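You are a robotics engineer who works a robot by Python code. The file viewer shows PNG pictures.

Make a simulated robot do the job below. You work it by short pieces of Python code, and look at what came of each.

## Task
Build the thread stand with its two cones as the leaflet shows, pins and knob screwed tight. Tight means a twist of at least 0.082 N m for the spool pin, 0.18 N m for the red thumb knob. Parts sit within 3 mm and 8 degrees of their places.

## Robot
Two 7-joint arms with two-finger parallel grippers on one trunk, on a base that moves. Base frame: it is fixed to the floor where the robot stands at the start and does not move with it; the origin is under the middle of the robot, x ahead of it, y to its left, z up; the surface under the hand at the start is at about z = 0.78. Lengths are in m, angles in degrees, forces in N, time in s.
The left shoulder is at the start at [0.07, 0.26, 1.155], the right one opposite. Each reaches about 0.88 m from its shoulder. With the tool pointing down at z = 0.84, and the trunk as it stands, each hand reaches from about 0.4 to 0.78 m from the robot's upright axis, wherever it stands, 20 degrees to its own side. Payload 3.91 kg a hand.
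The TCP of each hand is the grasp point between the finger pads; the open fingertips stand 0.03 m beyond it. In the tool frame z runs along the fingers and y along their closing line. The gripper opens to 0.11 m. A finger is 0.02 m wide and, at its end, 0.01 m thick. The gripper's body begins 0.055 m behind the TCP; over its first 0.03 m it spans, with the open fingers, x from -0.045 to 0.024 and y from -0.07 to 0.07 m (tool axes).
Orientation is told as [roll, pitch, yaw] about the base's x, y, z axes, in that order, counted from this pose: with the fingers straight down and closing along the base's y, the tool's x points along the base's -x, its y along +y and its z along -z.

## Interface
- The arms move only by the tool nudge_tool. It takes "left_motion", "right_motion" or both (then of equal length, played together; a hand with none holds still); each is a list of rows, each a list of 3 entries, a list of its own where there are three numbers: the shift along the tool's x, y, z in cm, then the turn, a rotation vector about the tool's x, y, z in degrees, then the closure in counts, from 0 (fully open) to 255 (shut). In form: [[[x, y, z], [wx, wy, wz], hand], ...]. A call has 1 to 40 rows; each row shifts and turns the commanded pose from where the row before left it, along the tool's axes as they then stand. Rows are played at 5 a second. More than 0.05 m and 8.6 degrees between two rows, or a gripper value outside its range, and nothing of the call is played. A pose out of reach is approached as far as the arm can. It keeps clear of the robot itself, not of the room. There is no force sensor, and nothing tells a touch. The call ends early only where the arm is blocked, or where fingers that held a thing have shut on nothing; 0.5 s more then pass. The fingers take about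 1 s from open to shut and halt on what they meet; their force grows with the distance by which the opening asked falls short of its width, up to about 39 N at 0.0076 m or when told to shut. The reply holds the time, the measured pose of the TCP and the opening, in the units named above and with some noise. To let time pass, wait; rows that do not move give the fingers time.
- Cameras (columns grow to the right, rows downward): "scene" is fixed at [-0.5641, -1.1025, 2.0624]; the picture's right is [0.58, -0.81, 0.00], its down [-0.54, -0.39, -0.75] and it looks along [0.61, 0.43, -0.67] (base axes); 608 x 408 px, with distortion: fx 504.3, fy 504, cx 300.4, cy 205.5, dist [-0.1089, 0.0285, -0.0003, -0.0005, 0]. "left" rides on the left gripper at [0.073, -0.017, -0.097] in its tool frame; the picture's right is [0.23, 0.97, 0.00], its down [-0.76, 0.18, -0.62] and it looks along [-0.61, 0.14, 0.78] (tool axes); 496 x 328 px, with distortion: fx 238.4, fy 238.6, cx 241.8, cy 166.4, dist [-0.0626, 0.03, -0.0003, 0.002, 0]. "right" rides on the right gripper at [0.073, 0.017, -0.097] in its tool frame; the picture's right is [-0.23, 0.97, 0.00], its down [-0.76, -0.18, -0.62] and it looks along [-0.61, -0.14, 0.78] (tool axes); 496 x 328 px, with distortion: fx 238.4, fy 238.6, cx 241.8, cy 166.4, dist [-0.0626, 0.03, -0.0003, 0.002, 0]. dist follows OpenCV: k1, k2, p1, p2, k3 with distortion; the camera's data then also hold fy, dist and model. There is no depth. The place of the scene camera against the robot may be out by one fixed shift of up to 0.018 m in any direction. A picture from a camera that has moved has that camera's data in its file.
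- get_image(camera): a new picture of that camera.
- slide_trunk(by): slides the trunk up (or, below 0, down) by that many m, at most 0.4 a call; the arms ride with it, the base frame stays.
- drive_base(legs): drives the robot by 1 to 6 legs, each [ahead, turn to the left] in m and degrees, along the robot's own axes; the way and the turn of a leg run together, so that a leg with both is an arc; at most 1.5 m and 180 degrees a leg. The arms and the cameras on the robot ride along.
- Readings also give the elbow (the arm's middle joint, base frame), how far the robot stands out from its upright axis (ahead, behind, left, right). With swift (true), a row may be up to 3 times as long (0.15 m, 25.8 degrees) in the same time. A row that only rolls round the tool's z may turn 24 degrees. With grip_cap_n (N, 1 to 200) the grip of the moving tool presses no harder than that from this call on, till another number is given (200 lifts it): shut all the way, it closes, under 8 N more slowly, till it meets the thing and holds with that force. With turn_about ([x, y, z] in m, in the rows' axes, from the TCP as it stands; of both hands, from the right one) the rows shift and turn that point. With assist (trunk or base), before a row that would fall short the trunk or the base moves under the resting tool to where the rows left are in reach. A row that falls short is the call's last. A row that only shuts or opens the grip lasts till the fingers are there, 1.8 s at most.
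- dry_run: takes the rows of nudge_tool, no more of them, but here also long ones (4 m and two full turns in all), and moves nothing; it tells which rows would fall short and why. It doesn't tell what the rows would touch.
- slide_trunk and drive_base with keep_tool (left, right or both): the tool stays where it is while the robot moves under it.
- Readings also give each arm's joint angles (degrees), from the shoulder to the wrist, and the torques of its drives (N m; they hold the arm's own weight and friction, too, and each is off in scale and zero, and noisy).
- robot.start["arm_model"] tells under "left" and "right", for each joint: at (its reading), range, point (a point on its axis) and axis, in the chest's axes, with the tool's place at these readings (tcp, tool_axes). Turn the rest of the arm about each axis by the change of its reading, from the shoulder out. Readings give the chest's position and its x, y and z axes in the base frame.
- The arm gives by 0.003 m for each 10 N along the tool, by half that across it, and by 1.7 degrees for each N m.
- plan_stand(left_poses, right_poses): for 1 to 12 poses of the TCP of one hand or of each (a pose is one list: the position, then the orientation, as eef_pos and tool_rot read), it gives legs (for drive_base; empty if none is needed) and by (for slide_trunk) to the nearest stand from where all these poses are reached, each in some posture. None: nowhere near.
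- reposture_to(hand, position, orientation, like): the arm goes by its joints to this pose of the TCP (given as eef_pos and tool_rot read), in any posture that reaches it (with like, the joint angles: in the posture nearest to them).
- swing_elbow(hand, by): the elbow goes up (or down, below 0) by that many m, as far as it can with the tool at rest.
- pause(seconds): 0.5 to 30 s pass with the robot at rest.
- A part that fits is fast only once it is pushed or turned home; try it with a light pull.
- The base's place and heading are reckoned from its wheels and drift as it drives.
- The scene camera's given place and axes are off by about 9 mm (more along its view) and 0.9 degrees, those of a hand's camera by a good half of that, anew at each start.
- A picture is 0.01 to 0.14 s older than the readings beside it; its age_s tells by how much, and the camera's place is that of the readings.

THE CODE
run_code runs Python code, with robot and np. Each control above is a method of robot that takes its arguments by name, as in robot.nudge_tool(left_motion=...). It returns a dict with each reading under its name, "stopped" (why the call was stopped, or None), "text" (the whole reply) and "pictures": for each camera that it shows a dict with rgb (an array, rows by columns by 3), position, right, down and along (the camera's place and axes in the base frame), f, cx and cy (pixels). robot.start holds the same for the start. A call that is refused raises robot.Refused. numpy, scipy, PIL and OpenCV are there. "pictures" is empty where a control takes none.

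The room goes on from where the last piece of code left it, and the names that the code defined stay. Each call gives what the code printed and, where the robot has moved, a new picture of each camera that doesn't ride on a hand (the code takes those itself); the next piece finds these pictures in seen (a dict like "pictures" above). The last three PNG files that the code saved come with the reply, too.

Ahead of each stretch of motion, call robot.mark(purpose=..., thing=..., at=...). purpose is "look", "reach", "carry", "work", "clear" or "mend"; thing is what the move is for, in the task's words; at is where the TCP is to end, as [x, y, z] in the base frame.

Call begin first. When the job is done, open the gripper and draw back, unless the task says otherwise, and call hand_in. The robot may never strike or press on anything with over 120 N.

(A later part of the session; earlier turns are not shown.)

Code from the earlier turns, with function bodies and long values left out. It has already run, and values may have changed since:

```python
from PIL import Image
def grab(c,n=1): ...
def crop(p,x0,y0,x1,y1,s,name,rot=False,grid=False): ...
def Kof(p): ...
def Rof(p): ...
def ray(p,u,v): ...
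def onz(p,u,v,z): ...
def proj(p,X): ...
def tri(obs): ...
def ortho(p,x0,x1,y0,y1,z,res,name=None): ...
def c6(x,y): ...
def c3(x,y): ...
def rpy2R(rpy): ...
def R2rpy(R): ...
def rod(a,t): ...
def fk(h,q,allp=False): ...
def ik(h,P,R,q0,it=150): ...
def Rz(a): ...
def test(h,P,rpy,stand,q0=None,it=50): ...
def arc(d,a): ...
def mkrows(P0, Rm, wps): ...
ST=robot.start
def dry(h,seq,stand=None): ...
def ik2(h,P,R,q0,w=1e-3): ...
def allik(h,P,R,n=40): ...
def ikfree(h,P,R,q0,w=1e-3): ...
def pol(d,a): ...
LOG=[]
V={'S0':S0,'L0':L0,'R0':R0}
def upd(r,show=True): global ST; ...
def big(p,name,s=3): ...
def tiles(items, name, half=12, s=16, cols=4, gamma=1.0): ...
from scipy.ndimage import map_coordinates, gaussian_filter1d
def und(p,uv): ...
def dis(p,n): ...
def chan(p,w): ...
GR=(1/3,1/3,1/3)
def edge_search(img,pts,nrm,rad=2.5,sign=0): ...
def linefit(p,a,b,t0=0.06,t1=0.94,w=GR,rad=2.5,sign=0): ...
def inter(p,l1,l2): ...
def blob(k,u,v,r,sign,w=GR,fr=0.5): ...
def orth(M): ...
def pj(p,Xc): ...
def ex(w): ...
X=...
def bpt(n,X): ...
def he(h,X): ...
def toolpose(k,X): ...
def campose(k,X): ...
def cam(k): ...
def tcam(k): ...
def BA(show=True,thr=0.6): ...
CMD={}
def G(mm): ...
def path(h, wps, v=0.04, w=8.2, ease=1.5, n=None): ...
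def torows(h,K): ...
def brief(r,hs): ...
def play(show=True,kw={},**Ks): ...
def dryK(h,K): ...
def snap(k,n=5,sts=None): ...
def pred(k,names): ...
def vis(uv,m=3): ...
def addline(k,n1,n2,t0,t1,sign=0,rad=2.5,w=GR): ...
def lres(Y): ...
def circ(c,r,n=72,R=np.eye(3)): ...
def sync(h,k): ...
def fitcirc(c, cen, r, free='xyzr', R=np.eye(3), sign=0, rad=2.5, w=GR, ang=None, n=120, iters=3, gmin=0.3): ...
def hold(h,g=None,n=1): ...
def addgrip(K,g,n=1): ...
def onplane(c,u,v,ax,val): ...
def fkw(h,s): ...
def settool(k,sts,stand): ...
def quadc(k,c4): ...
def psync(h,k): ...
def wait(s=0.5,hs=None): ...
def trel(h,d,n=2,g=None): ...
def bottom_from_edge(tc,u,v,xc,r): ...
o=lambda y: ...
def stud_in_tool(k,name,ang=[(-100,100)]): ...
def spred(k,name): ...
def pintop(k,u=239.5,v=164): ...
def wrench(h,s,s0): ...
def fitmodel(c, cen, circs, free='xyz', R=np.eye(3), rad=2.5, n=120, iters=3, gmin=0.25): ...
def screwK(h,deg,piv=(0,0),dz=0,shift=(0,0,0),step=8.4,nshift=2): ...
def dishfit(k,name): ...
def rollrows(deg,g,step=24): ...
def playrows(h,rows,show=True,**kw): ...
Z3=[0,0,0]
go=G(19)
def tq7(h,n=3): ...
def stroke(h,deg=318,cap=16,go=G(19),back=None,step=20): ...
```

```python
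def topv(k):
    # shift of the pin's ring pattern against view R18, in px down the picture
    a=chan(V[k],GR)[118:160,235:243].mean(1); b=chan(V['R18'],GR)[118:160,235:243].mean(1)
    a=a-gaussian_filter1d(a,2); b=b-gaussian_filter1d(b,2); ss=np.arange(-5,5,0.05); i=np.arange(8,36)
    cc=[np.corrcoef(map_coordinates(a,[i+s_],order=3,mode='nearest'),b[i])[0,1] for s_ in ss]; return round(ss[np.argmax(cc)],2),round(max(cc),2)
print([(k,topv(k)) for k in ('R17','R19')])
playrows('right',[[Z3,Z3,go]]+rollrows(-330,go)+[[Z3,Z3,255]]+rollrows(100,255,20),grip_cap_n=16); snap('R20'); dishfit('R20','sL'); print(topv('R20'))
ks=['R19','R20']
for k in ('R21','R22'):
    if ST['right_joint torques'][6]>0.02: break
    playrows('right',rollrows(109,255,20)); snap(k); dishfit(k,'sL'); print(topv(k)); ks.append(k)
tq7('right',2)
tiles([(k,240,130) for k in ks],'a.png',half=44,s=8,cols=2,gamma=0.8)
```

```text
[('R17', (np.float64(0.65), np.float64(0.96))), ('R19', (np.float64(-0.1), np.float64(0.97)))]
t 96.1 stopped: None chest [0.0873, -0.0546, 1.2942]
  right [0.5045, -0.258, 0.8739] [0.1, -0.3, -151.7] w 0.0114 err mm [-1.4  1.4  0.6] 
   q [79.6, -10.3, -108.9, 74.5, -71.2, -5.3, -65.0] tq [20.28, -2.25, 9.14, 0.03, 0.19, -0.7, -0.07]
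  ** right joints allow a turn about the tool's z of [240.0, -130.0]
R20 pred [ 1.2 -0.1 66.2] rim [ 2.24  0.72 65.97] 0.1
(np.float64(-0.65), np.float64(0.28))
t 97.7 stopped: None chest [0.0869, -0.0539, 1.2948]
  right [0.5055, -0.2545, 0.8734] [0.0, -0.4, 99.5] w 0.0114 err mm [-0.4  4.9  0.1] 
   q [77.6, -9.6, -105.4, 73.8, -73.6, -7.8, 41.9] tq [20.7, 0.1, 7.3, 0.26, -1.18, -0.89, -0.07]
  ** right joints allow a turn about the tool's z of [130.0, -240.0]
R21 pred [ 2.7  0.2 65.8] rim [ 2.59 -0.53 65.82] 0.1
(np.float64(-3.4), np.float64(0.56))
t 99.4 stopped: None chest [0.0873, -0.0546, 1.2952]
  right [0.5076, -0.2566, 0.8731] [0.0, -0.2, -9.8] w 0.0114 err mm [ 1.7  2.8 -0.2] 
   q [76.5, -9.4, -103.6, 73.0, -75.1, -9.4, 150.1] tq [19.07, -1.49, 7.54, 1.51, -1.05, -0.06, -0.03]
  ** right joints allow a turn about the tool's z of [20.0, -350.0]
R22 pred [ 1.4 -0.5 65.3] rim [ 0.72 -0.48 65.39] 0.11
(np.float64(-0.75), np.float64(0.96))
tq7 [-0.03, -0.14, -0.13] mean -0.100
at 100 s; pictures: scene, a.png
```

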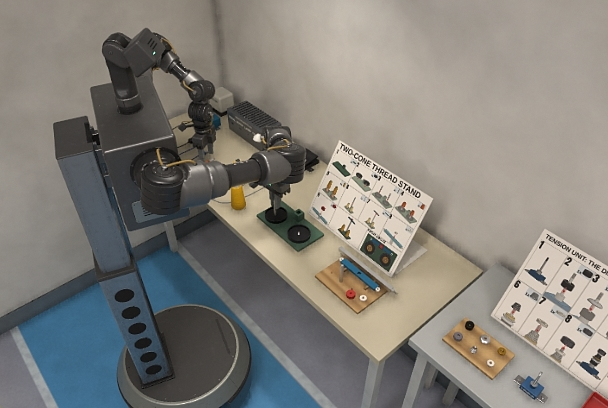

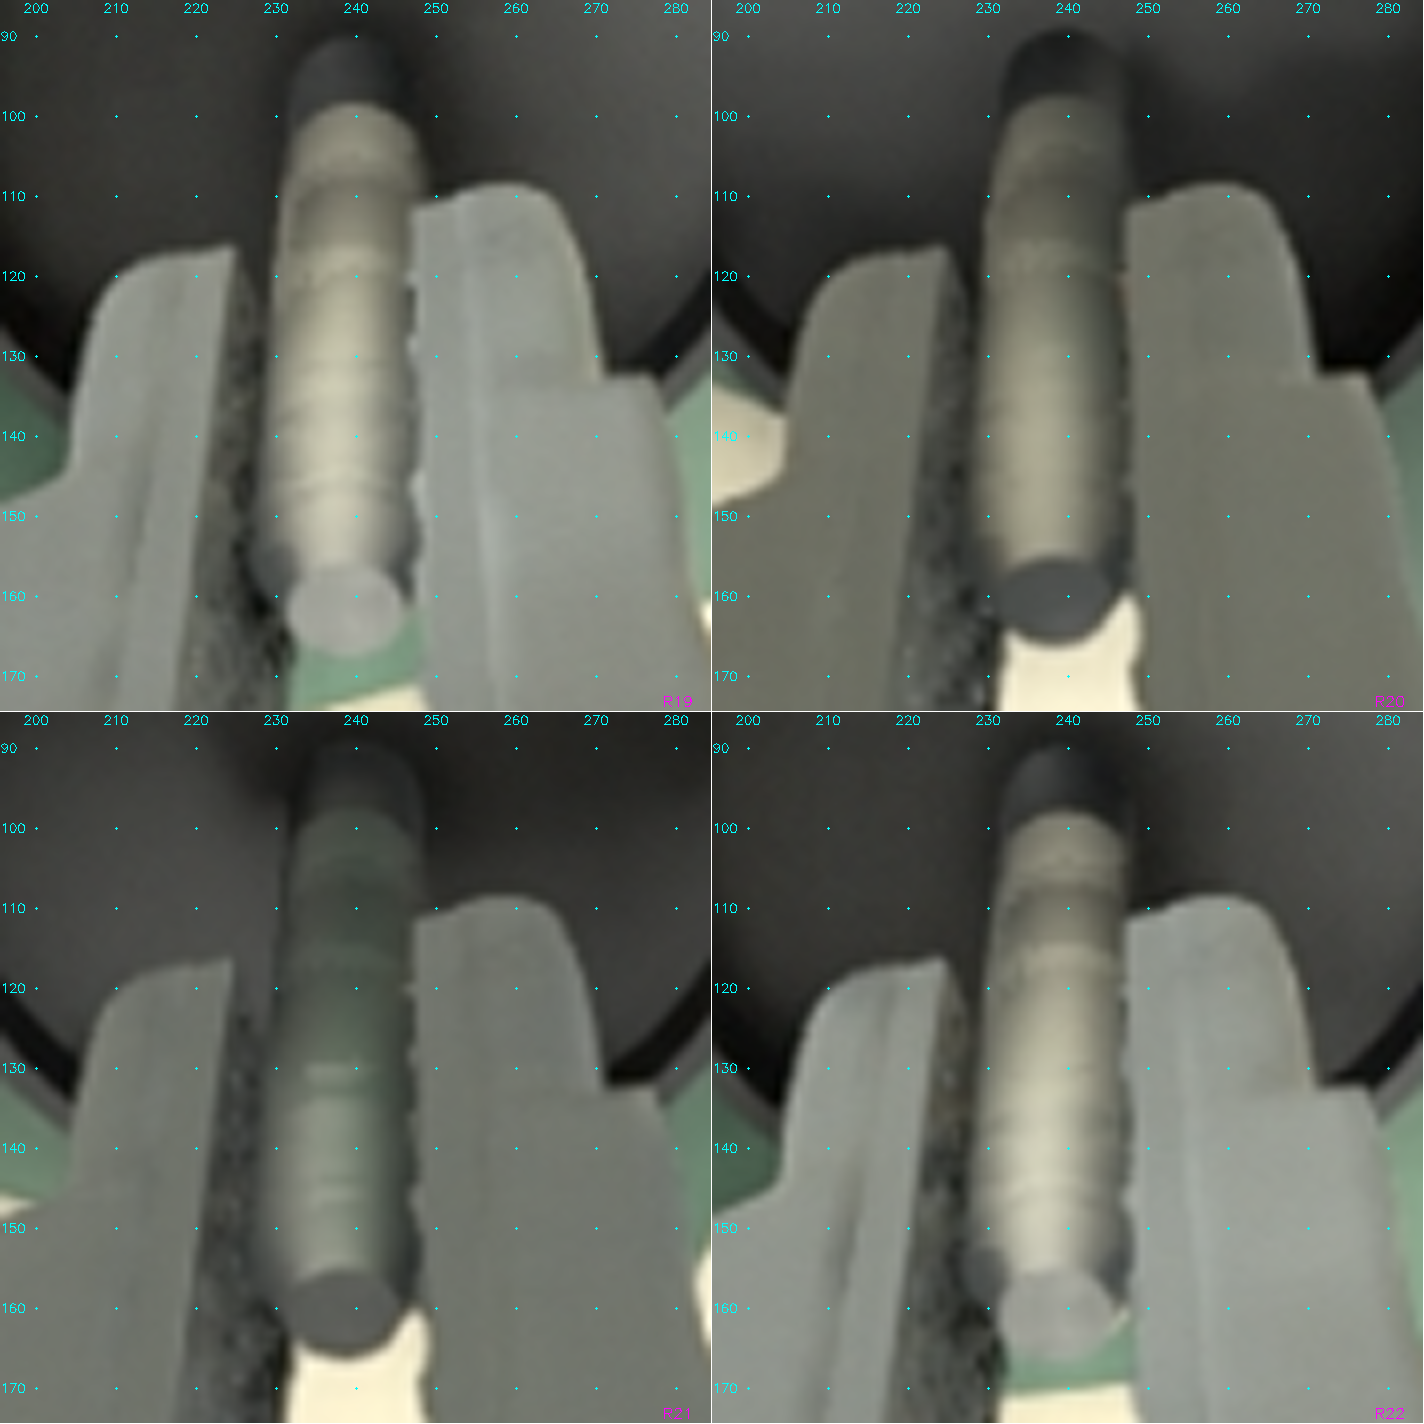

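```python
def tight(h,base=-0.085,thr=0.075):
    t=ST[h+'_joint torques'][6]-base
    if t<0.045: return False
    return tq7(h,2)-base>thr
playrows('right',[[Z3,Z3,go],[[0,0,0.1],Z3,go]]+rollrows(-318,go),show=False); snap('R23'); x=dishfit('R23','sL')
d=np.where(np.abs(x[:2])>0.0007,x[:2]*0.6,0)*100
playrows('right',([[[d[0],d[1],0],Z3,go]] if np.any(d) else [])+[[Z3,Z3,255]]+rollrows(100,255,20),grip_cap_n=16); snap('R24'); dishfit('R24','sL')
ks=['R23','R24']
for k in ('R25','R26'):
    if tight('right'): break
    playrows('right',rollrows(109,255,20)); snap(k); dishfit(k,'sL'); ks.append(k)
tq7('right',2)
tiles([(k,240,130) for k in ks],'a.png',half=44,s=8,cols=2,gamma=0.8)
```

```text
R23 pred [ 0.   0.5 65.1] rim [ 0.13  0.8  65.84] 0.1
t 106.8 stopped: None chest [0.0865, -0.0544, 1.296]
  right [0.5061, -0.2568, 0.8726] [0.0, -0.1, -151.8] w 0.0114 err mm [-0.1  2.3  0.3] 
   q [78.8, -10.1, -107.9, 74.0, -71.9, -6.2, -65.7] tq [18.97, -1.8, 8.06, 0.29, -0.5, -0.41, -0.08]
  ** right joints allow a turn about the tool's z of [240.0, -130.0]
R24 pred [ 0.5  0.3 65.6] rim [ 1.    0.74 65.86] 0.11
t 108.4 stopped: None chest [0.0864, -0.0534, 1.2948]
  right [0.5052, -0.2561, 0.8727] [0.0, -0.2, 99.2] w 0.0114 err mm [-1.   3.   0.4] 
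   q [77.5, -9.6, -105.2, 73.6, -73.9, -8.1, 42.2] tq [19.25, -1.09, 7.05, 0.22, -1.01, -0.69, -0.03]
  ** right joints allow a turn about the tool's z of [130.0, -240.0]
R25 pred [ 1.  -0.1 65.7] rim [ 1.54 -0.45 65.69] 0.1
tq7 [-0.03, -0.11, -0.05] mean -0.063
t 111.0 stopped: None chest [0.0865, -0.0534, 1.2953]
  right [0.5059, -0.2568, 0.872] [0.0, 0.2, -9.6] w 0.0114 err mm [-0.3  2.3 -0.3] 
   q [76.2, -9.4, -103.1, 72.8, -75.7, -9.7, 149.8] tq [19.07, -2.39, 7.87, 0.63, -0.53, -0.63, 0.02]
  ** right joints allow a turn about the tool's z of [20.0, -340.0]
R26 pred [-0.3 -0.2 65.1] rim [-0.6  -0.43 65.43] 0.12
tq7 [0.02, -0.07, -0.06] mean -0.037
at 112 s; pictures: scene, a.png
```

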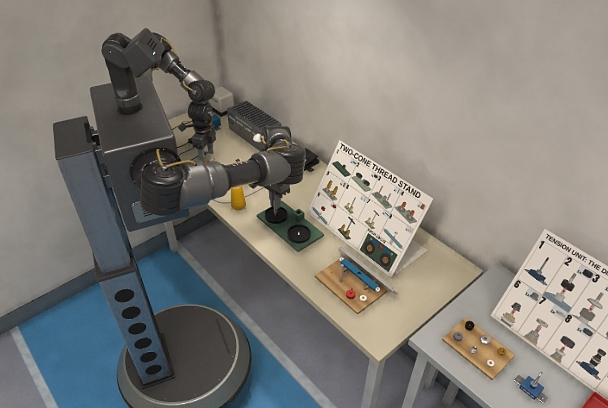

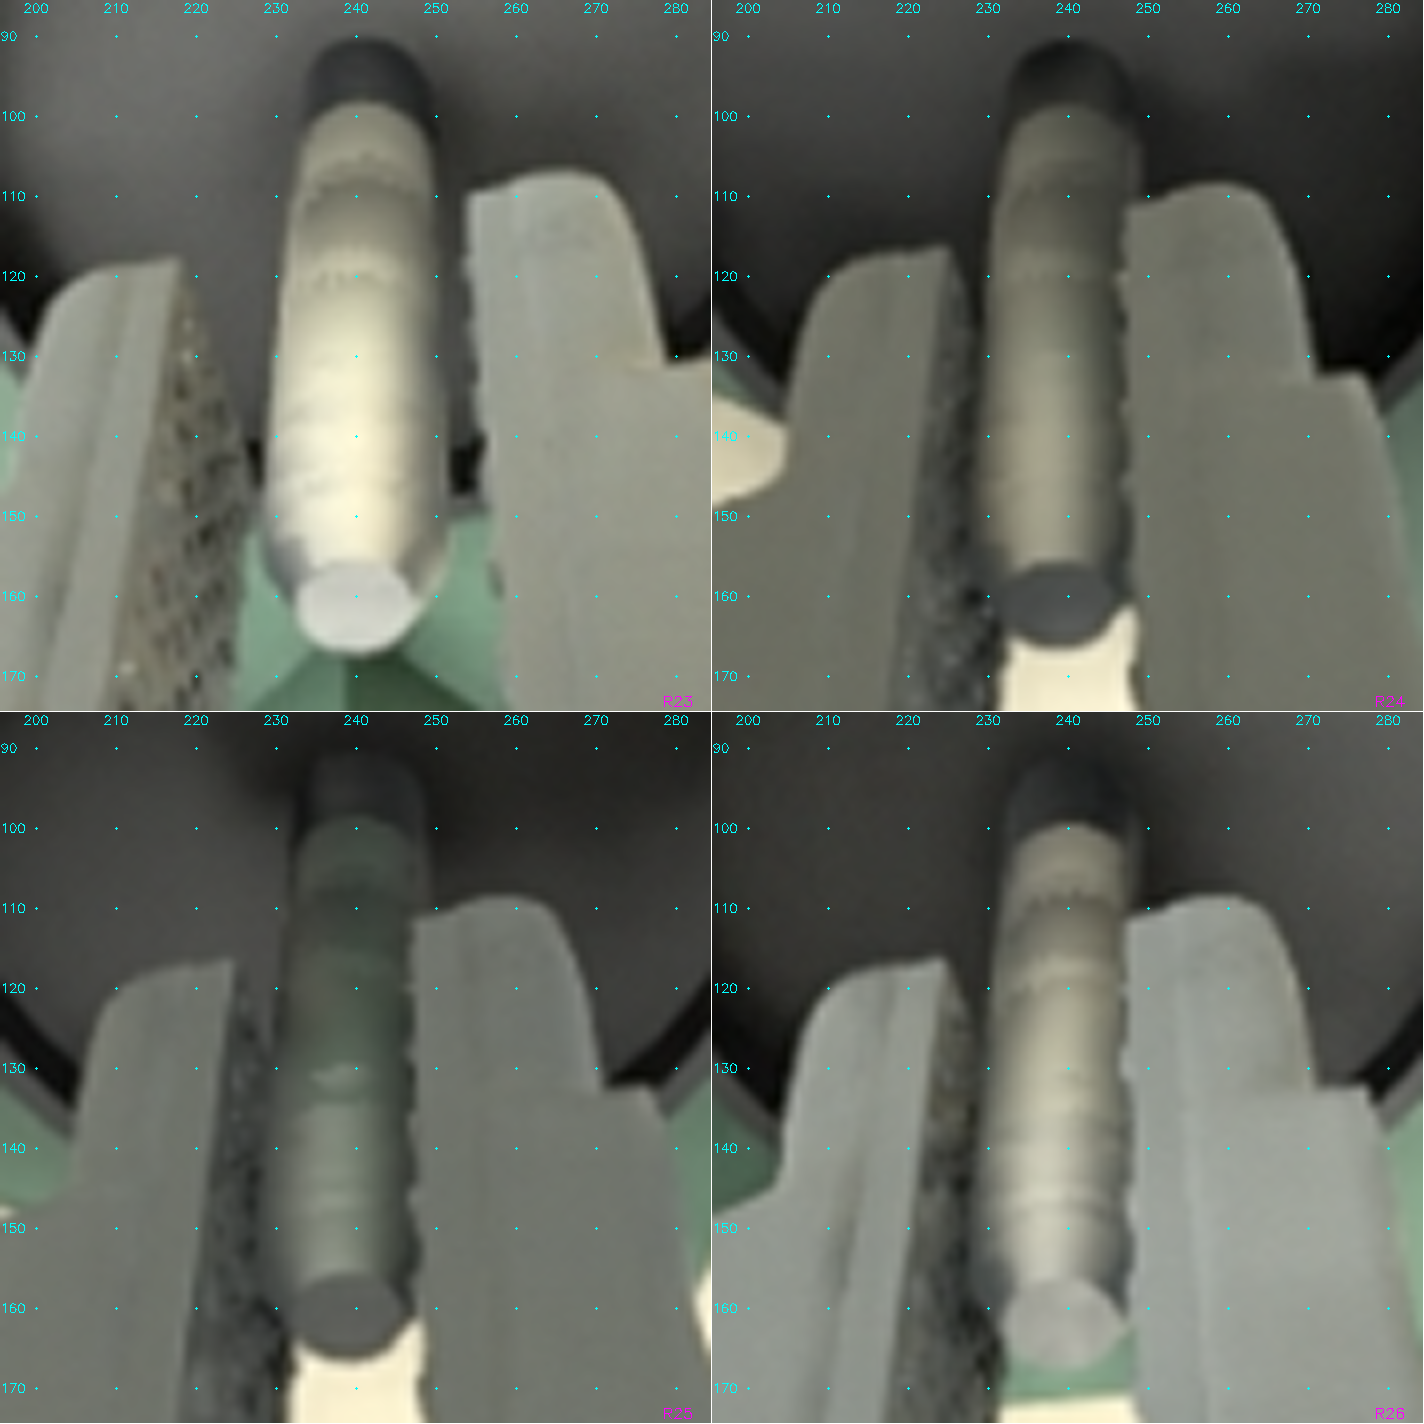

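```python
playrows('right',[[Z3,Z3,255]]+rollrows(12,255,4),grip_cap_n=22); snap('R27'); x=dishfit('R27','sL'); tq7('right',3)
```

```text
t 113.2 stopped: None chest [0.0869, -0.0536, 1.2953]
  right [0.5061, -0.2568, 0.872] [0.0, 0.2, -21.9] w 0.0111 err mm [-0.1  2.3 -0.3] 
   q [74.9, -9.1, -100.7, 72.2, -77.6, -11.5, 160.8] tq [17.68, -1.8, 7.43, 2.23, -0.92, 0.0, -0.04]
  ** right joints allow a turn about the tool's z of [10.0, -360.0]
R27 pred [-0.5 -0.2 65.1] rim [-0.6  -0.29 65.35] 0.11
tq7 [-0.04, -0.04, -0.03, -0.03] mean -0.035
at 115 s; pictures: scene
```

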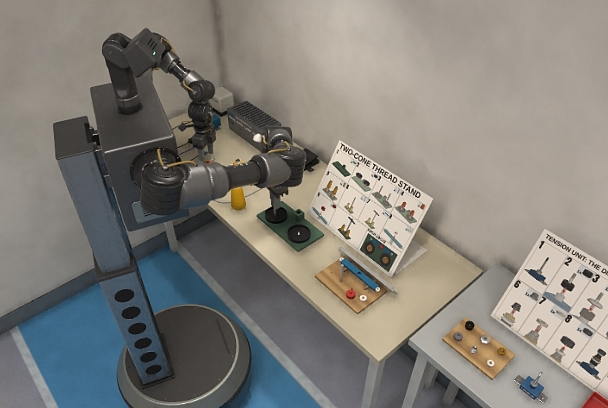

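```python
l=[]
for i in range(4):
    t0=ST['t']; r=playrows('right',rollrows(1.5,255,0.5),show=False); l.append(r['right_joint torques'][6]); print(round(r['t']-t0,1),r['right_joint angles'],r['right_tool_rot'],r['right_joint torques'][6],r['right_gripper_width'])
print(np.mean(l)+0.085)
```

```text
0.8 [74.8, -9.1, -100.5, 72.0, -77.7, -11.6, 161.8] [-0.1, 0.2, -22.8] 0.06 0.0111
0.9 [74.6, -9.1, -100.2, 72.0, -78.0, -11.9, 163.5] [0.1, 0.1, -24.8] -0.05 0.0111
0.7 [74.5, -9.1, -100.0, 71.8, -78.1, -11.9, 164.4] [0.0, 0.3, -25.7] 0.03 0.0113
0.8 [74.3, -9.1, -99.6, 71.7, -78.4, -12.3, 166.1] [-0.1, 0.2, -27.6] 0.02 0.0113
0.1
at 118 s; pictures: scene
```

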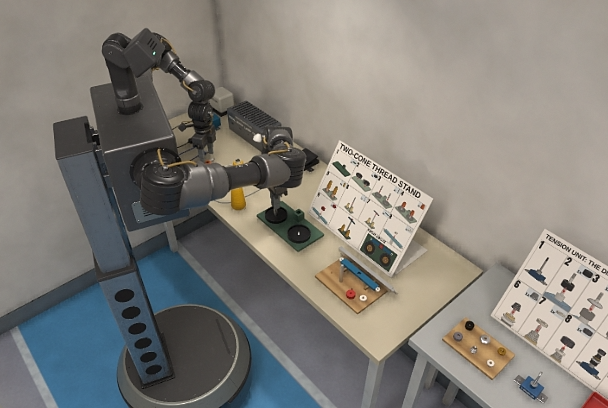

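```python
def creep(h,n=3,deg=1.5,**kw):
    l=[]
    for i in range(n):
        r=playrows(h,rollrows(deg,255,0.5),show=False,**kw); l.append(r[h+'_joint torques'][6]+0.085)
    print('creep',np.round(l,3),'mean %.3f'%np.mean(l),'w',r[h+'_gripper_width'],'q7',r[h+'_joint angles'][6]); return np.mean(l)
def turn(h,deg,step=10,pre=[],**kw):
    tail=[2,1,0.5,0.5]; r=playrows(h,pre+rollrows(deg-sum(tail),255,step)+[[Z3,[0,0,a],255] for a in tail],show=False,**kw)
    t=r[h+'_joint torques'][6]+0.085; print('turn',deg,'tq %.3f'%t,'w',r[h+'_gripper_width'],'q7',r[h+'_joint angles'][6],r[h+'_eef_pos']); return t
playrows('right',[[Z3,Z3,go]]+rollrows(-96,go)); snap('R28'); dishfit('R28','sL')
t=turn('right',20,8,pre=[[Z3,Z3,255]],grip_cap_n=28)
for i in range(2):
    if t>0.16: break
    t=turn('right',20,8)
snap('R29'); dishfit('R29','sL')
```

```text
t 119.6 stopped: None chest [0.0864, -0.0551, 1.2956]
  right [0.5048, -0.2579, 0.8725] [0.0, 0.2, 68.8] w 0.0195 err mm [-1.4  1.2  0.2] 
   q [83.7, -11.9, -116.5, 76.4, -64.3, -0.4, 78.5] tq [18.13, -1.62, 7.91, 1.1, -0.33, 0.27, -0.04]
  ** right joints allow a turn about the tool's z of [100.0, -270.0]
R28 pred [-0.8 -0.1 65.1] rim [-0.62 -0.73 65.99] 0.1
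turn 20 tq 0.145 w 0.0112 q7 96.9 [0.5043, -0.258, 0.8724]
turn 20 tq 0.075 w 0.0112 q7 114.4 [0.5055, -0.2574, 0.8731]
turn 20 tq 0.105 w 0.0112 q7 132.8 [0.507, -0.2566, 0.8729]
R29 pred [ 0.6 -0.5 65.9] rim [-0.39 -0.67 65.92] 0.11
at 125 s; pictures: scene
```

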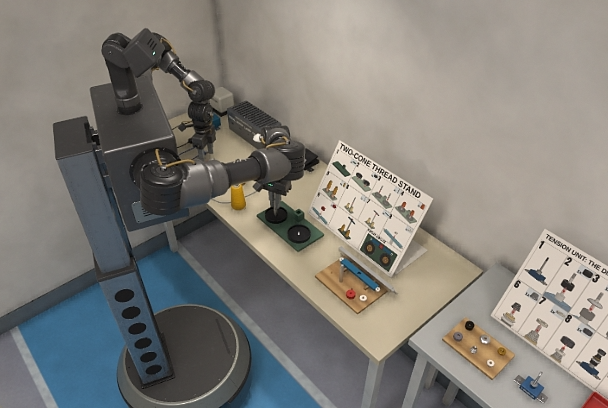

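```python
t=turn('right',24,6,pre=[[Z3,Z3,255]],grip_cap_n=40); creep('right',3)
snap('R30'); dishfit('R30','sL')
tiles([(k,240,130) for k in ('R19','R27','R30')],'a.png',half=44,s=6,cols=3,gamma=0.8)
Image.fromarray(np.hstack([V['R19']['rgb'],V['R27']['rgb'],V['R30']['rgb']])).save('b.png')
```

```text
turn 24 tq 0.145 w 0.0112 q7 154.2 [0.507, -0.2559, 0.8725]
creep [0.195 0.195 0.205] mean 0.198 w 0.0112 q7 158.2
R30 pred [ 0.3 -0.1 65.4] rim [ 0.01 -0.4  65.86] 0.12
at 129 s; pictures: scene, a.png, b.png
```

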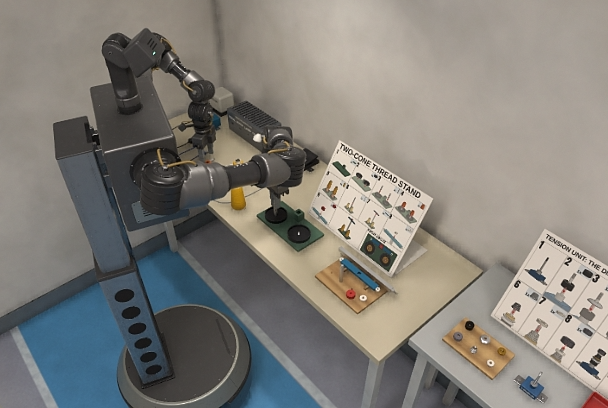

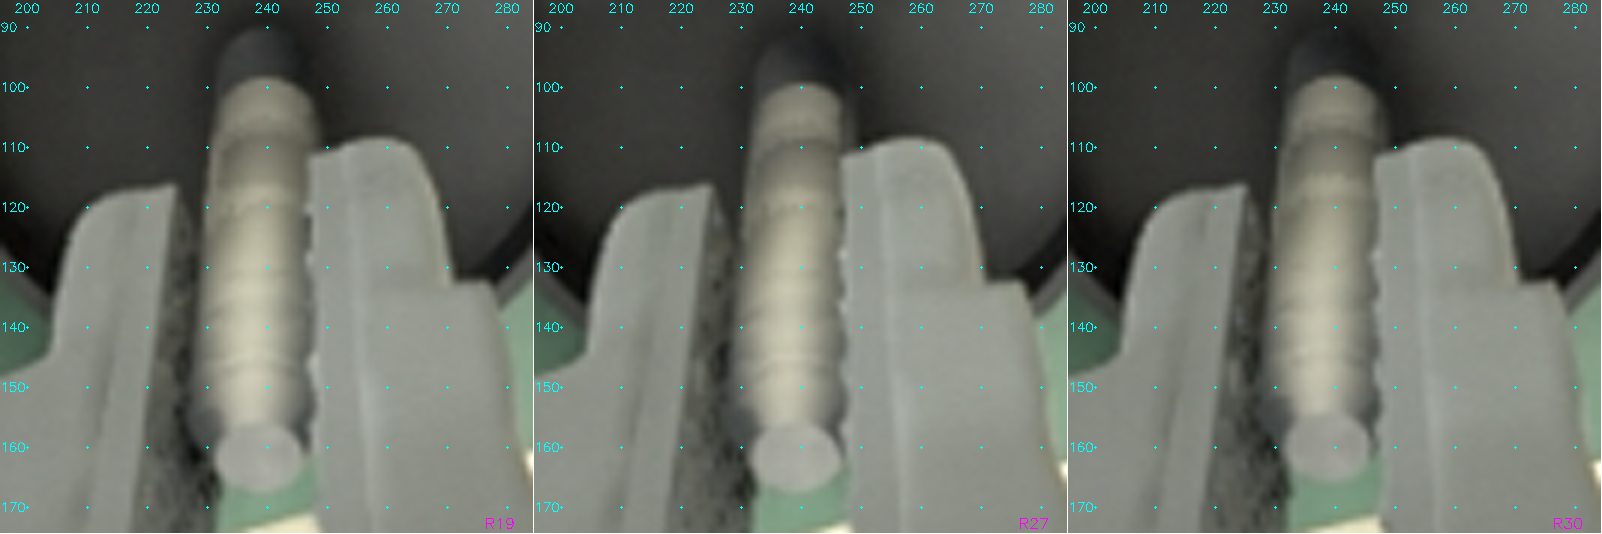

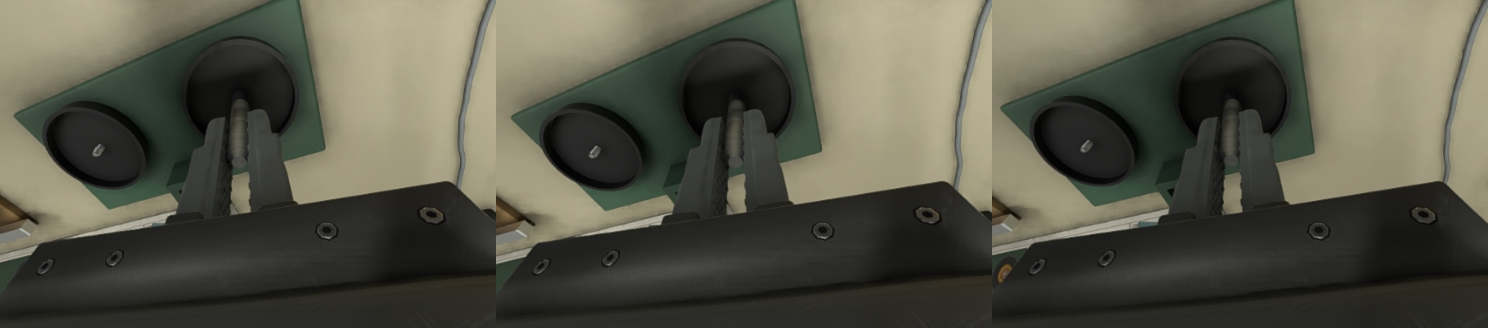

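```python
print(CMD['right'])
CMD['right']['P']=np.r_[bpt('sL',X)[:2],0.8729]
P0=CMD['right']['P']; p2=bpt('p2',X)
robot.mark(purpose='clear',thing='left spool pin',at=[P0[0],P0[1],0.915])
playrows('right',[[Z3,Z3,G(26)]],show=False)
K=path('right',[(P0+[0,0,0.043],-358,None),([0.45,-0.42,0.935],-300,None),(p2+[0,0,0.05],-228,None),(p2+[0,0,0.02],-218,None),(p2+[0,0,-0.003],-215,None)],v=0.025,ease=2.5)
K=np.vstack([K,K[-1:]])
t=dryK('right',K); print(len(K),t)
if t.startswith('every'):
    robot.mark(purpose='reach',thing='second spool pin',at=list(p2+[0,0,-0.003]))
    play(right=K); snap('R31'); s=spred('R31','p2'); print(s*1e3)
    xt,m,e=fitcirc(tcam('R31'),s,0.0035,'xy',rad=3,sign=-1); print(xt*1e3,m)
    big(V['R31'],'a.png'); tiles([('R31',240,164,e)],'b.png',half=14,s=16,cols=1,gamma=0.8)
```

```text
{'P': array([ 0.5062, -0.2591,  0.8723]), 'R': array([[-0.9426,  0.3338,  0.    ],
       [ 0.3338,  0.9426,  0.    ],
       [ 0.    ,  0.    , -1.    ]]), 'o': array([   0. ,    0. , -379.5]), 'g': 255}
27 every row is in reach
t 135.9 stopped: None chest [0.0864, -0.0552, 1.2939]
  right [0.3753, -0.6136, 0.8634] [0.0, -0.2, 144.7] w 0.0264 err mm [-2.7  0.5 -0.3] 
   q [88.7, 32.7, -125.9, 84.9, -53.4, 2.1, -33.9] tq [19.54, -1.65, 6.87, 0.15, -0.19, 0.28, -0.07]
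  ** right joints allow a turn about the tool's z of [220.0, -140.0]
[ 2.0471 -0.7524 -2.3   ]
[ 2.7363 -1.2766 -2.3     3.5   ] 0.4692828786424987
at 136 s; pictures: scene, a.png, b.png
```

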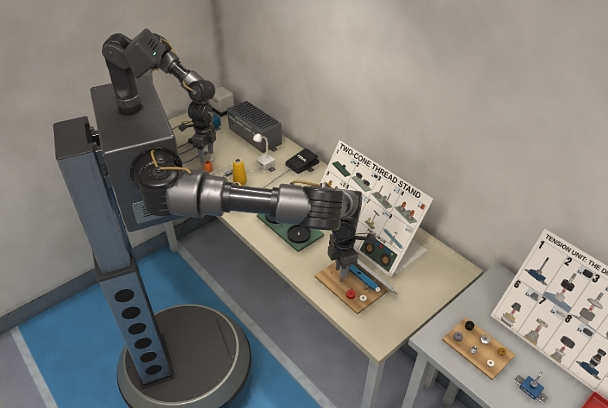

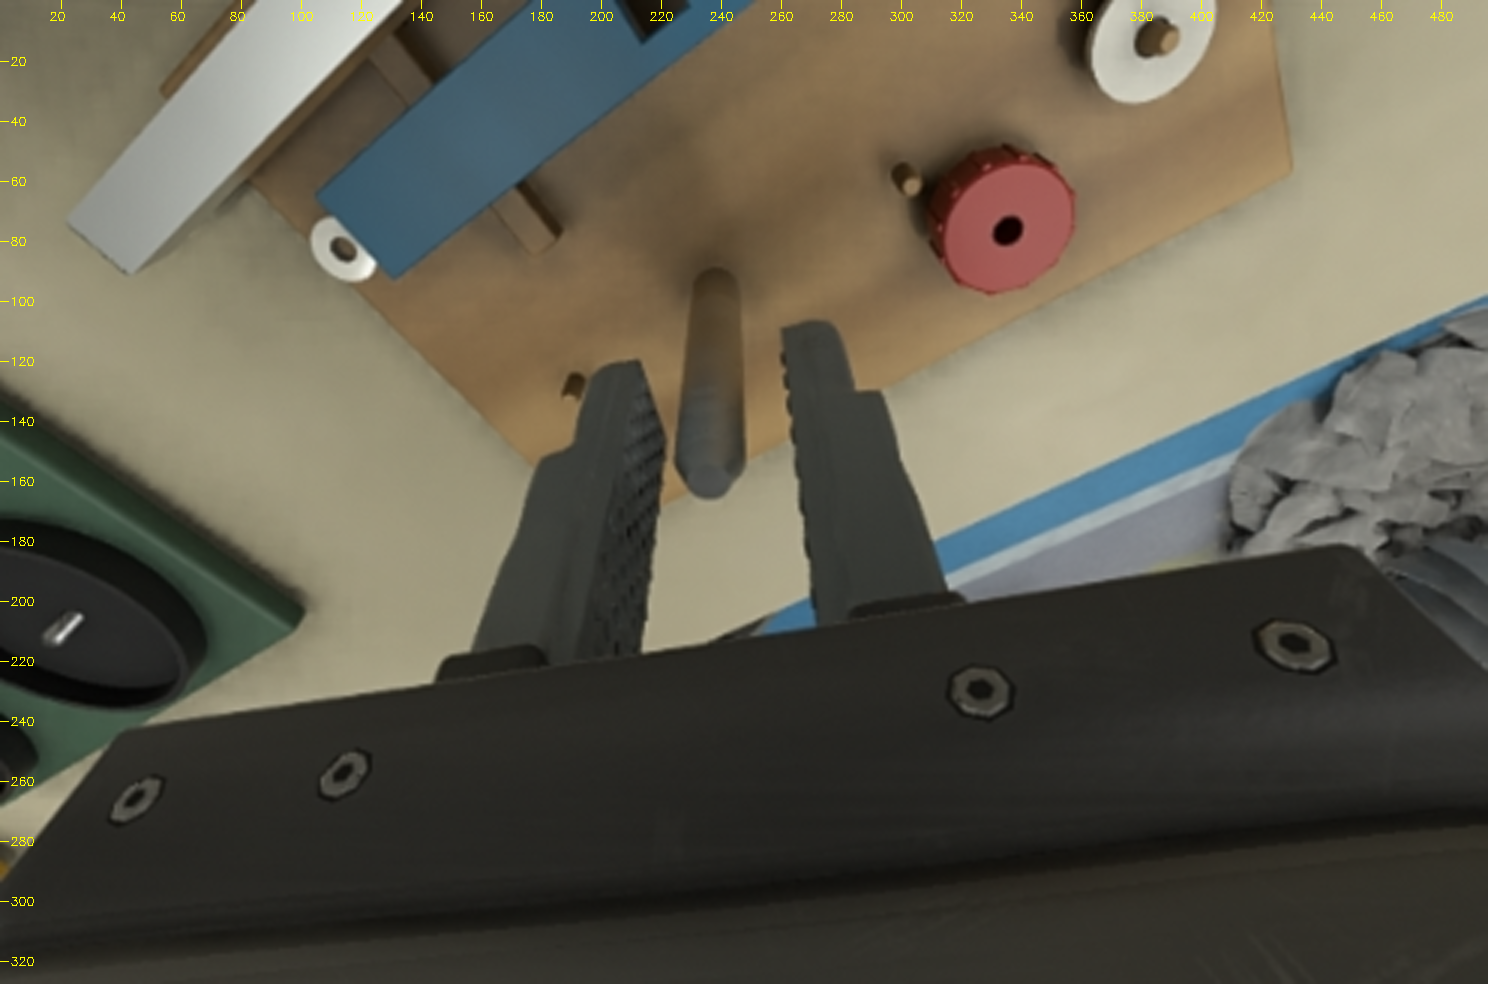

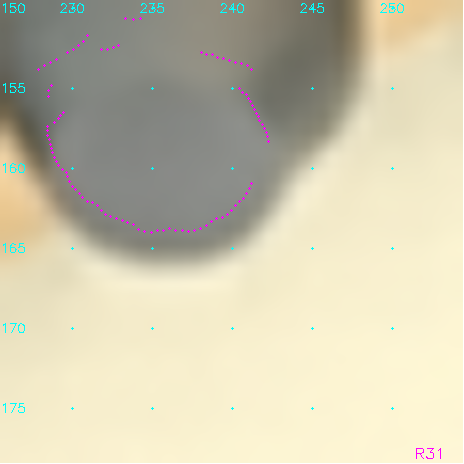

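```python
tc=tcam('R31'); t_=onplane(tc,236.0,160.0,2,-0.0028); print(t_*1e3)
playrows('right',[[[t_[0]*75,t_[1]*75,0],Z3,G(22)],[Z3,Z3,255]],grip_cap_n=20); snap('R32')
P,R=toolpose('R32',X); print(spred('R32','p2')*1e3)
tiles([('R32',240,162),('R32',240,96)],'a.png',half=14,s=16,cols=2,gamma=0.8)
psync('right','R32'); P0=CMD['right']['P']
T=bpt('sR',X)+[0,0,0.0752+0.002]
K=path('right',[(P0+[0,0,0.02],None,None),(P0+[0.008,0.025,0.044],-195,None),(T+[-0.008,-0.02,0.014],-66,None),(T,-51,None)],v=0.025,ease=3)
K=np.vstack([K,K[-1:]])
t=dryK('right',K); print(len(K),t)
if t.startswith('every') and 0.0105<ST['right_gripper_width']<0.012:
    robot.mark(purpose='carry',thing='spool pin onto the right stud',at=list(T-[0,0,0.008]))
    play(right=K); snap('R33'); x=dishfit('R33','sR')
    mk=np.vstack([proj(tc,circ(x+[0,0,0.0093],0.003,16)),proj(tc,circ([0,0,0.0735],0.0056,24))])
    tiles([('R33',241,94,mk),('R33',241,94),('R33',240,162)],'b.png',half=14,s=16,cols=3,gamma=0.6)
```

```text
[ 1.8184 -1.2217 -2.8   ]
t 137.2 stopped: None chest [0.0864, -0.055, 1.2939]
  right [0.3767, -0.6138, 0.8634] [0.0, -0.2, 144.7] w 0.0112 err mm [-2.9  0.4 -0.3] 
   q [88.6, 32.4, -125.9, 84.4, -53.5, 2.4, -34.1] tq [18.68, -1.76, 7.22, 0.03, -0.28, 0.17, -0.06]
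  ** right joints allow a turn about the tool's z of [220.0, -140.0]
[ 0.7628 -0.1873 -2.8593]
offset mm [-2.38  0.33  0.14] rpy [ -0.02  -0.25 144.75]
25 every row is in reach
t 142.3 stopped: None chest [0.0867, -0.0549, 1.2923]
  right [0.4745, -0.3817, 0.8837] [-0.2, 0.1, -51.6] w 0.0112 err mm [ 2.4  1.  -0.9] 
   q [94.3, 0.8, -131.1, 89.3, -49.1, 4.9, -162.2] tq [18.95, -0.98, 7.3, 0.49, -0.3, 0.14, -0.05]
  ** right joints allow a turn about the tool's z of [350.0, -10.0]
R33 pred [ 1.3 -2.3 77.6] rim [ 1.13 -2.07 77.06] 0.1
at 142 s; pictures: scene, a.png, b.png
```

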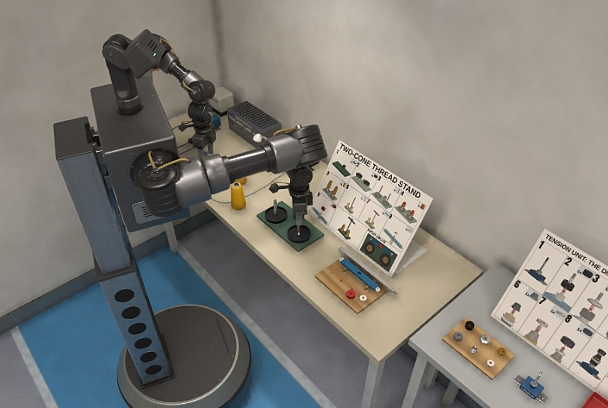

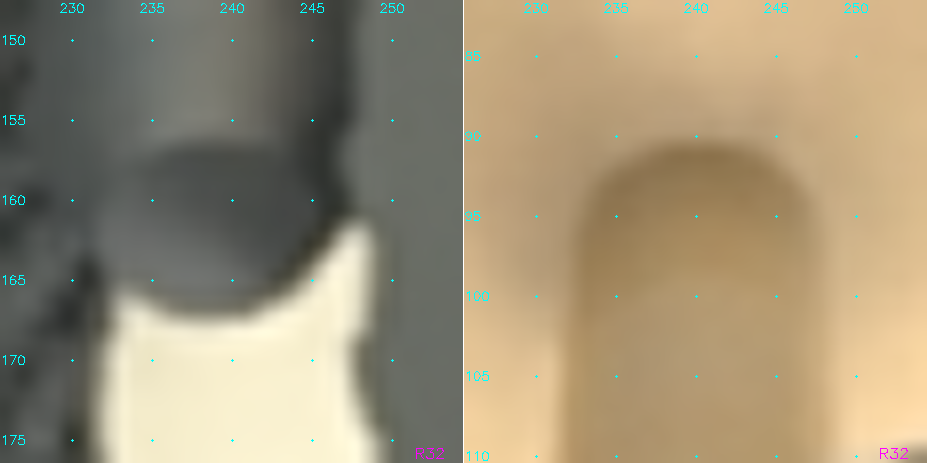

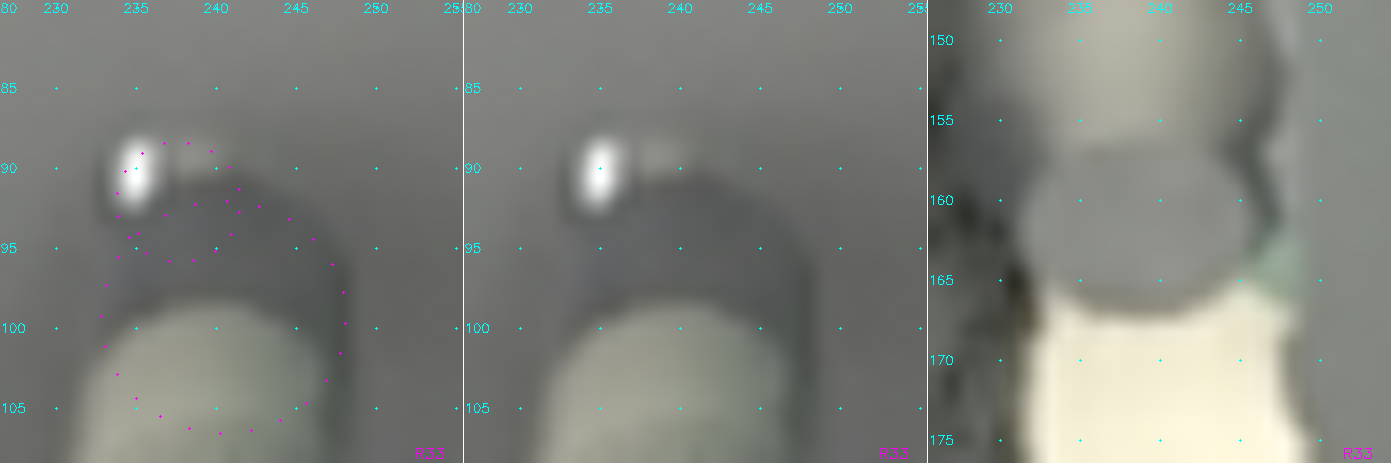

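```python
pb=np.array([0.0008,0.0])
playrows('right',[[[0.02,-0.085,0.02],Z3,255]]*2); snap('R34'); x=dishfit('R34','sR')
e=x[:2]-pb; print(e*1e3)
if np.linalg.norm(e)<0.0009:
    playrows('right',[[[e[0]*50,e[1]*50,0.1],Z3,255]]+[[[0,0,0.15],Z3,255]]*3); snap('R35'); x=dishfit('R35','sR')
    tiles([('R34',241,94),('R35',241,94),('R35',240,162)],'b.png',half=14,s=16,cols=3,gamma=0.6)
```

```text
t 143.0 stopped: None chest [0.0866, -0.055, 1.2923]
  right [0.4721, -0.3844, 0.8833] [-0.1, 0.1, -51.8] w 0.0112 err mm [ 1.6 -1.  -0.9] 
   q [94.3, 1.3, -131.1, 89.8, -49.1, 4.5, -162.1] tq [19.08, -0.74, 6.7, 0.11, -0.2, 0.18, -0.09]
  ** right joints allow a turn about the tool's z of [350.0, -10.0]
R34 pred [ 1.5  1.1 77. ] rim [ 0.68  0.93 76.45] 0.11
[-0.1236  0.9266]
at 143 s; pictures: scene
```

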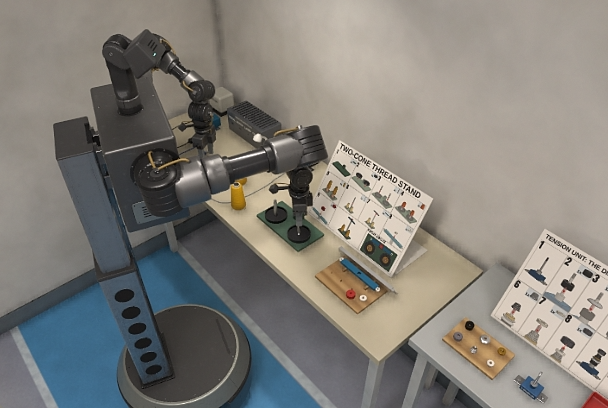

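```python
playrows('right',[[[0,0.035,0.05],Z3,255]]+[[[0,0,0.15],Z3,255]]*3); snap('R35'); x=dishfit('R35','sR')
tiles([('R34',241,94),('R35',241,94),('R35',240,162)],'b.png',half=14,s=16,cols=3,gamma=0.6)
```

```text
t 144.1 stopped: None chest [0.0867, -0.0551, 1.2923]
  right [0.4732, -0.3833, 0.8778] [-0.1, 0.1, -51.7] w 0.0112 err mm [ 2.4 -0.1 -1.4] 
   q [93.6, 1.0, -131.3, 89.2, -48.8, 4.3, -162.3] tq [19.13, -1.56, 7.09, -0.54, -0.22, 0.22, -0.03]
  ** right joints allow a turn about the tool's z of [350.0, -10.0]
R35 pred [ 0.9 -0.4 71.7] rim [ 0.01  0.06 71.08] 0.11
at 144 s; pictures: scene, b.png
```

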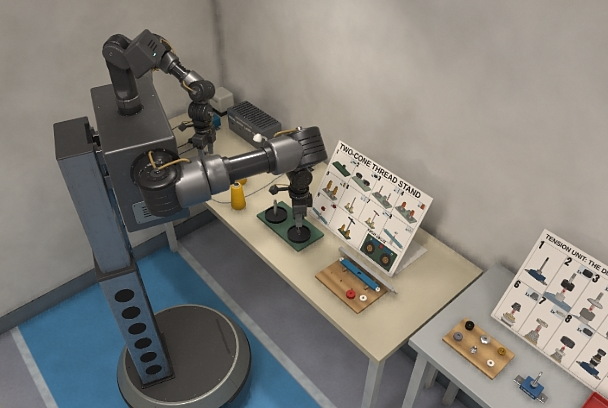

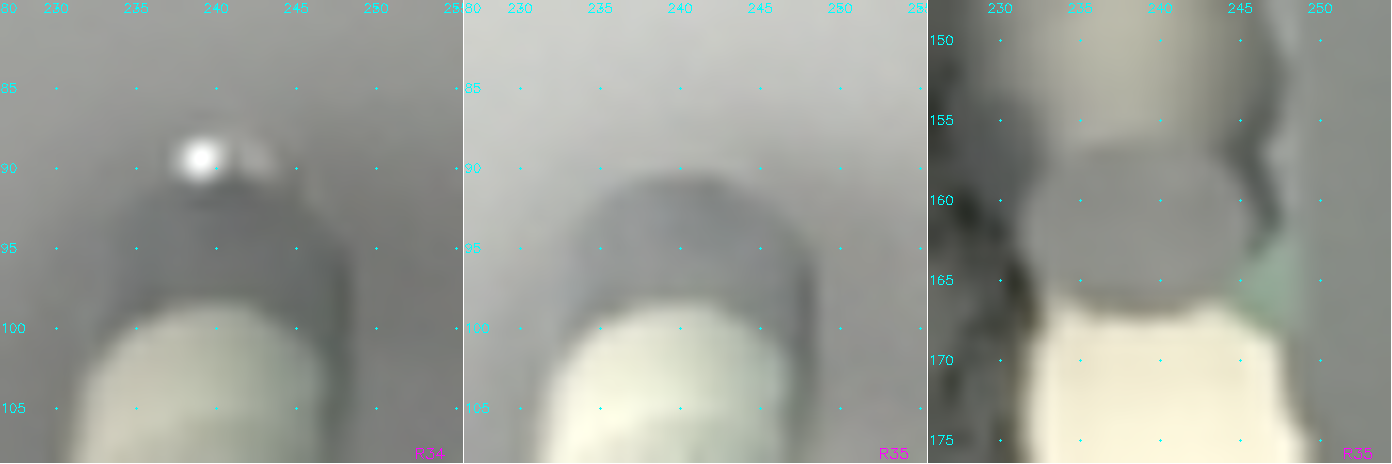

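```python
robot.mark(purpose='work',thing='screw the right spool pin tight',at=[0.472,-0.383,0.873])
playrows('right',[[[0,0,0.16],Z3,255]]*3+rollrows(330,255,15)); snap('R36'); x=dishfit('R36','sR')
tiles([('R35',240,162),('R36',240,162),('R36',241,94)],'b.png',half=14,s=16,cols=3,gamma=0.6)
```

```text
t 149.5 stopped: None chest [0.0875, -0.0548, 1.2952]
  right [0.4737, -0.3838, 0.8742] [0.1, -0.1, -21.7] w 0.0112 err mm [ 2.9 -0.6 -0.2] 
   q [77.6, 8.5, -102.3, 83.5, -74.4, -10.7, 154.2] tq [19.6, -0.33, 7.66, 0.77, -0.63, -0.34, -0.07]
  ** right joints allow a turn about the tool's z of [20.0, -340.0]
R36 pred [ 1.5  0.4 67.6] rim [ 0.79 -0.49 67.61] 0.1
at 150 s; pictures: scene, b.png
```

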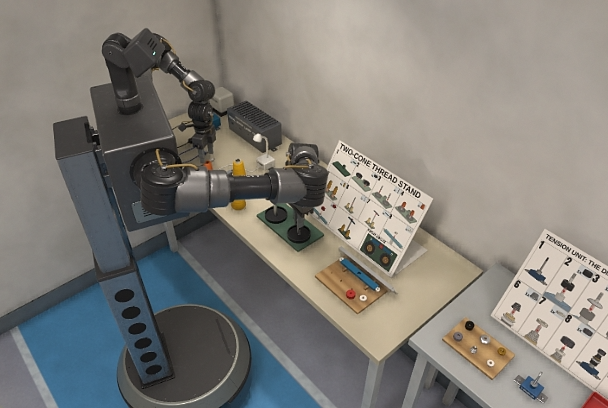

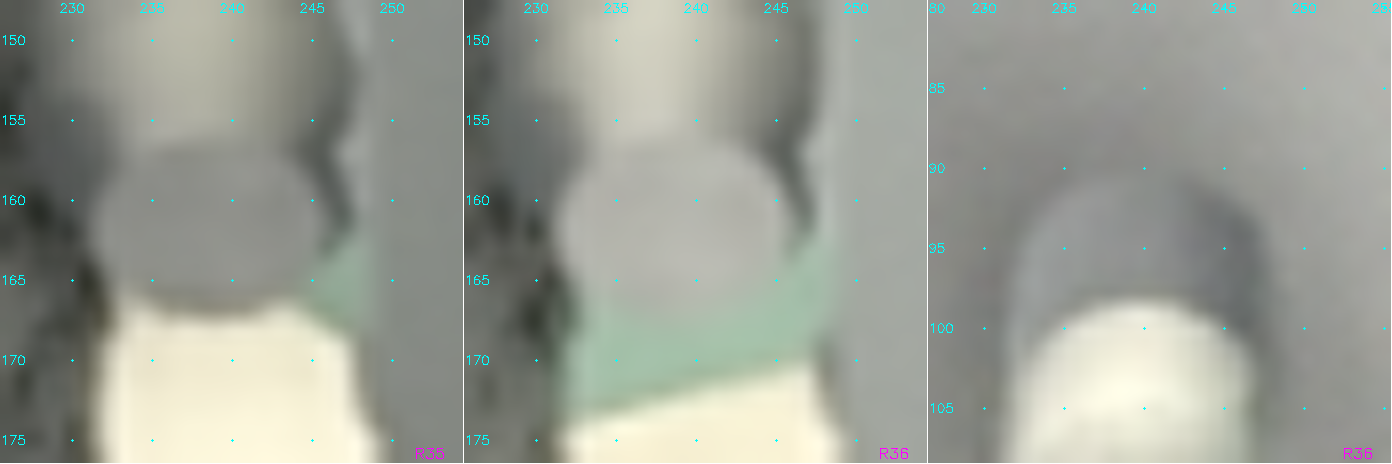

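```python
def stroke(h,deg=330,cap=20,go=G(19),back=None,step=22,push=0.06):
    playrows(h,[[Z3,Z3,go]]+rollrows(-(back or deg),go)+[[Z3,Z3,255]]+([[[0,0,push],Z3,255]] if push else [])+rollrows(deg,255,step),grip_cap_n=cap)
stroke('right',push=0.1); snap('R37'); dishfit('R37','sR')
stroke('right',push=0); snap('R38'); dishfit('R38','sR')
tiles([(k,240,162) for k in ('R36','R37','R38')],'b.png',half=14,s=16,cols=3,gamma=0.6)
```

```text
t 157.8 stopped: None chest [0.0878, -0.055, 1.2956]
  right [0.4734, -0.3834, 0.8742] [0.1, -0.1, -21.5] w 0.0111 err mm [ 2.6 -0.2  0.8] 
   q [77.8, 8.3, -103.1, 83.4, -73.8, -10.4, 154.0] tq [19.2, -1.22, 7.47, 2.6, -0.76, 0.16, -0.01]
  ** right joints allow a turn about the tool's z of [20.0, -340.0]
R37 pred [ 1.4  0.4 66.3] rim [ 0.99 -0.54 66.37] 0.1
t 166.0 stopped: None chest [0.0878, -0.0552, 1.2952]
  right [0.4727, -0.3833, 0.8724] [0.0, -0.1, -21.6] w 0.0116 err mm [ 1.9 -0.1 -1. ] 
   q [77.1, 8.4, -101.9, 83.0, -74.7, -11.1, 153.9] tq [19.81, -1.09, 8.47, 2.46, -0.64, 0.1, -0.01]
  ** right joints allow a turn about the tool's z of [20.0, -340.0]
R38 pred [ 1.8  0.3 65.8] rim [ 1.16 -0.48 65.45] 0.1
at 166 s; pictures: scene, b.png
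```

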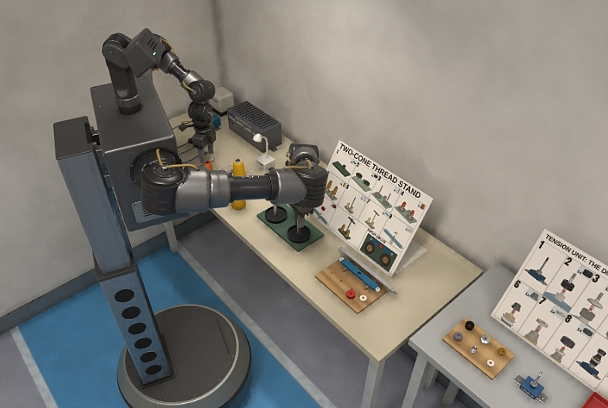

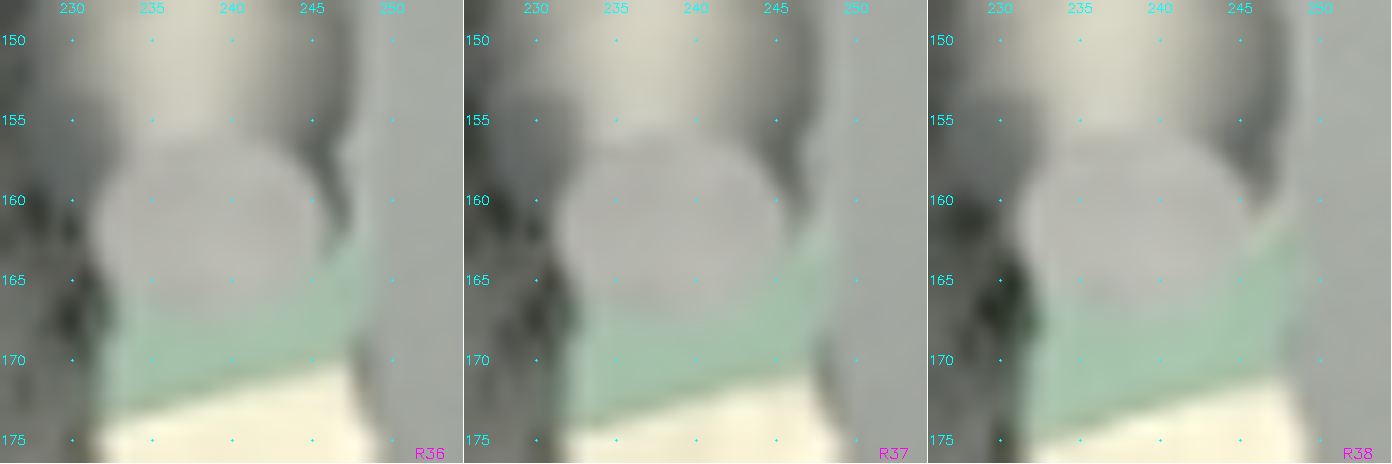

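```python
stroke('right',deg=340,back=333,push=0); snap('R39'); dishfit('R39','sR')
t=turn('right',270,22,pre=[[Z3,Z3,go]]+rollrows(-340,go)+[[Z3,Z3,255]],grip_cap_n=40); done=270
while t<0.1 and done<325:
    t=turn('right',28,12); done+=28
snap('R40'); dishfit('R40','sR'); creep('right',3)
tiles([(k,240,162) for k in ('R38','R39','R40')],'b.png',half=14,s=16,cols=3,gamma=0.6)
```

```text
t 174.1 stopped: None chest [0.0879, -0.0551, 1.2952]
  right [0.4728, -0.3836, 0.8722] [-0.1, -0.1, -28.7] w 0.0109 err mm [ 2.  -0.4 -1.2] 
   q [76.7, 8.5, -101.1, 82.8, -75.3, -11.6, 160.4] tq [19.41, -1.38, 8.31, 2.23, -0.57, 0.45, -0.21]
  ** right joints allow a turn about the tool's z of [10.0, -350.0]
R39 pred [ 1.7  0.1 65.3] rim [ 1.43 -0.41 65.29] 0.1
turn 270 tq 0.145 w 0.0107 q7 92.5 [0.472, -0.3823, 0.8729]
R40 pred [-0.7  0.1 66.1] rim [-0.37 -0.6  66.06] 0.11
creep [0.155 0.155 0.085] mean 0.132 w 0.0107 q7 96.8
at 185 s; pictures: scene, b.png
```

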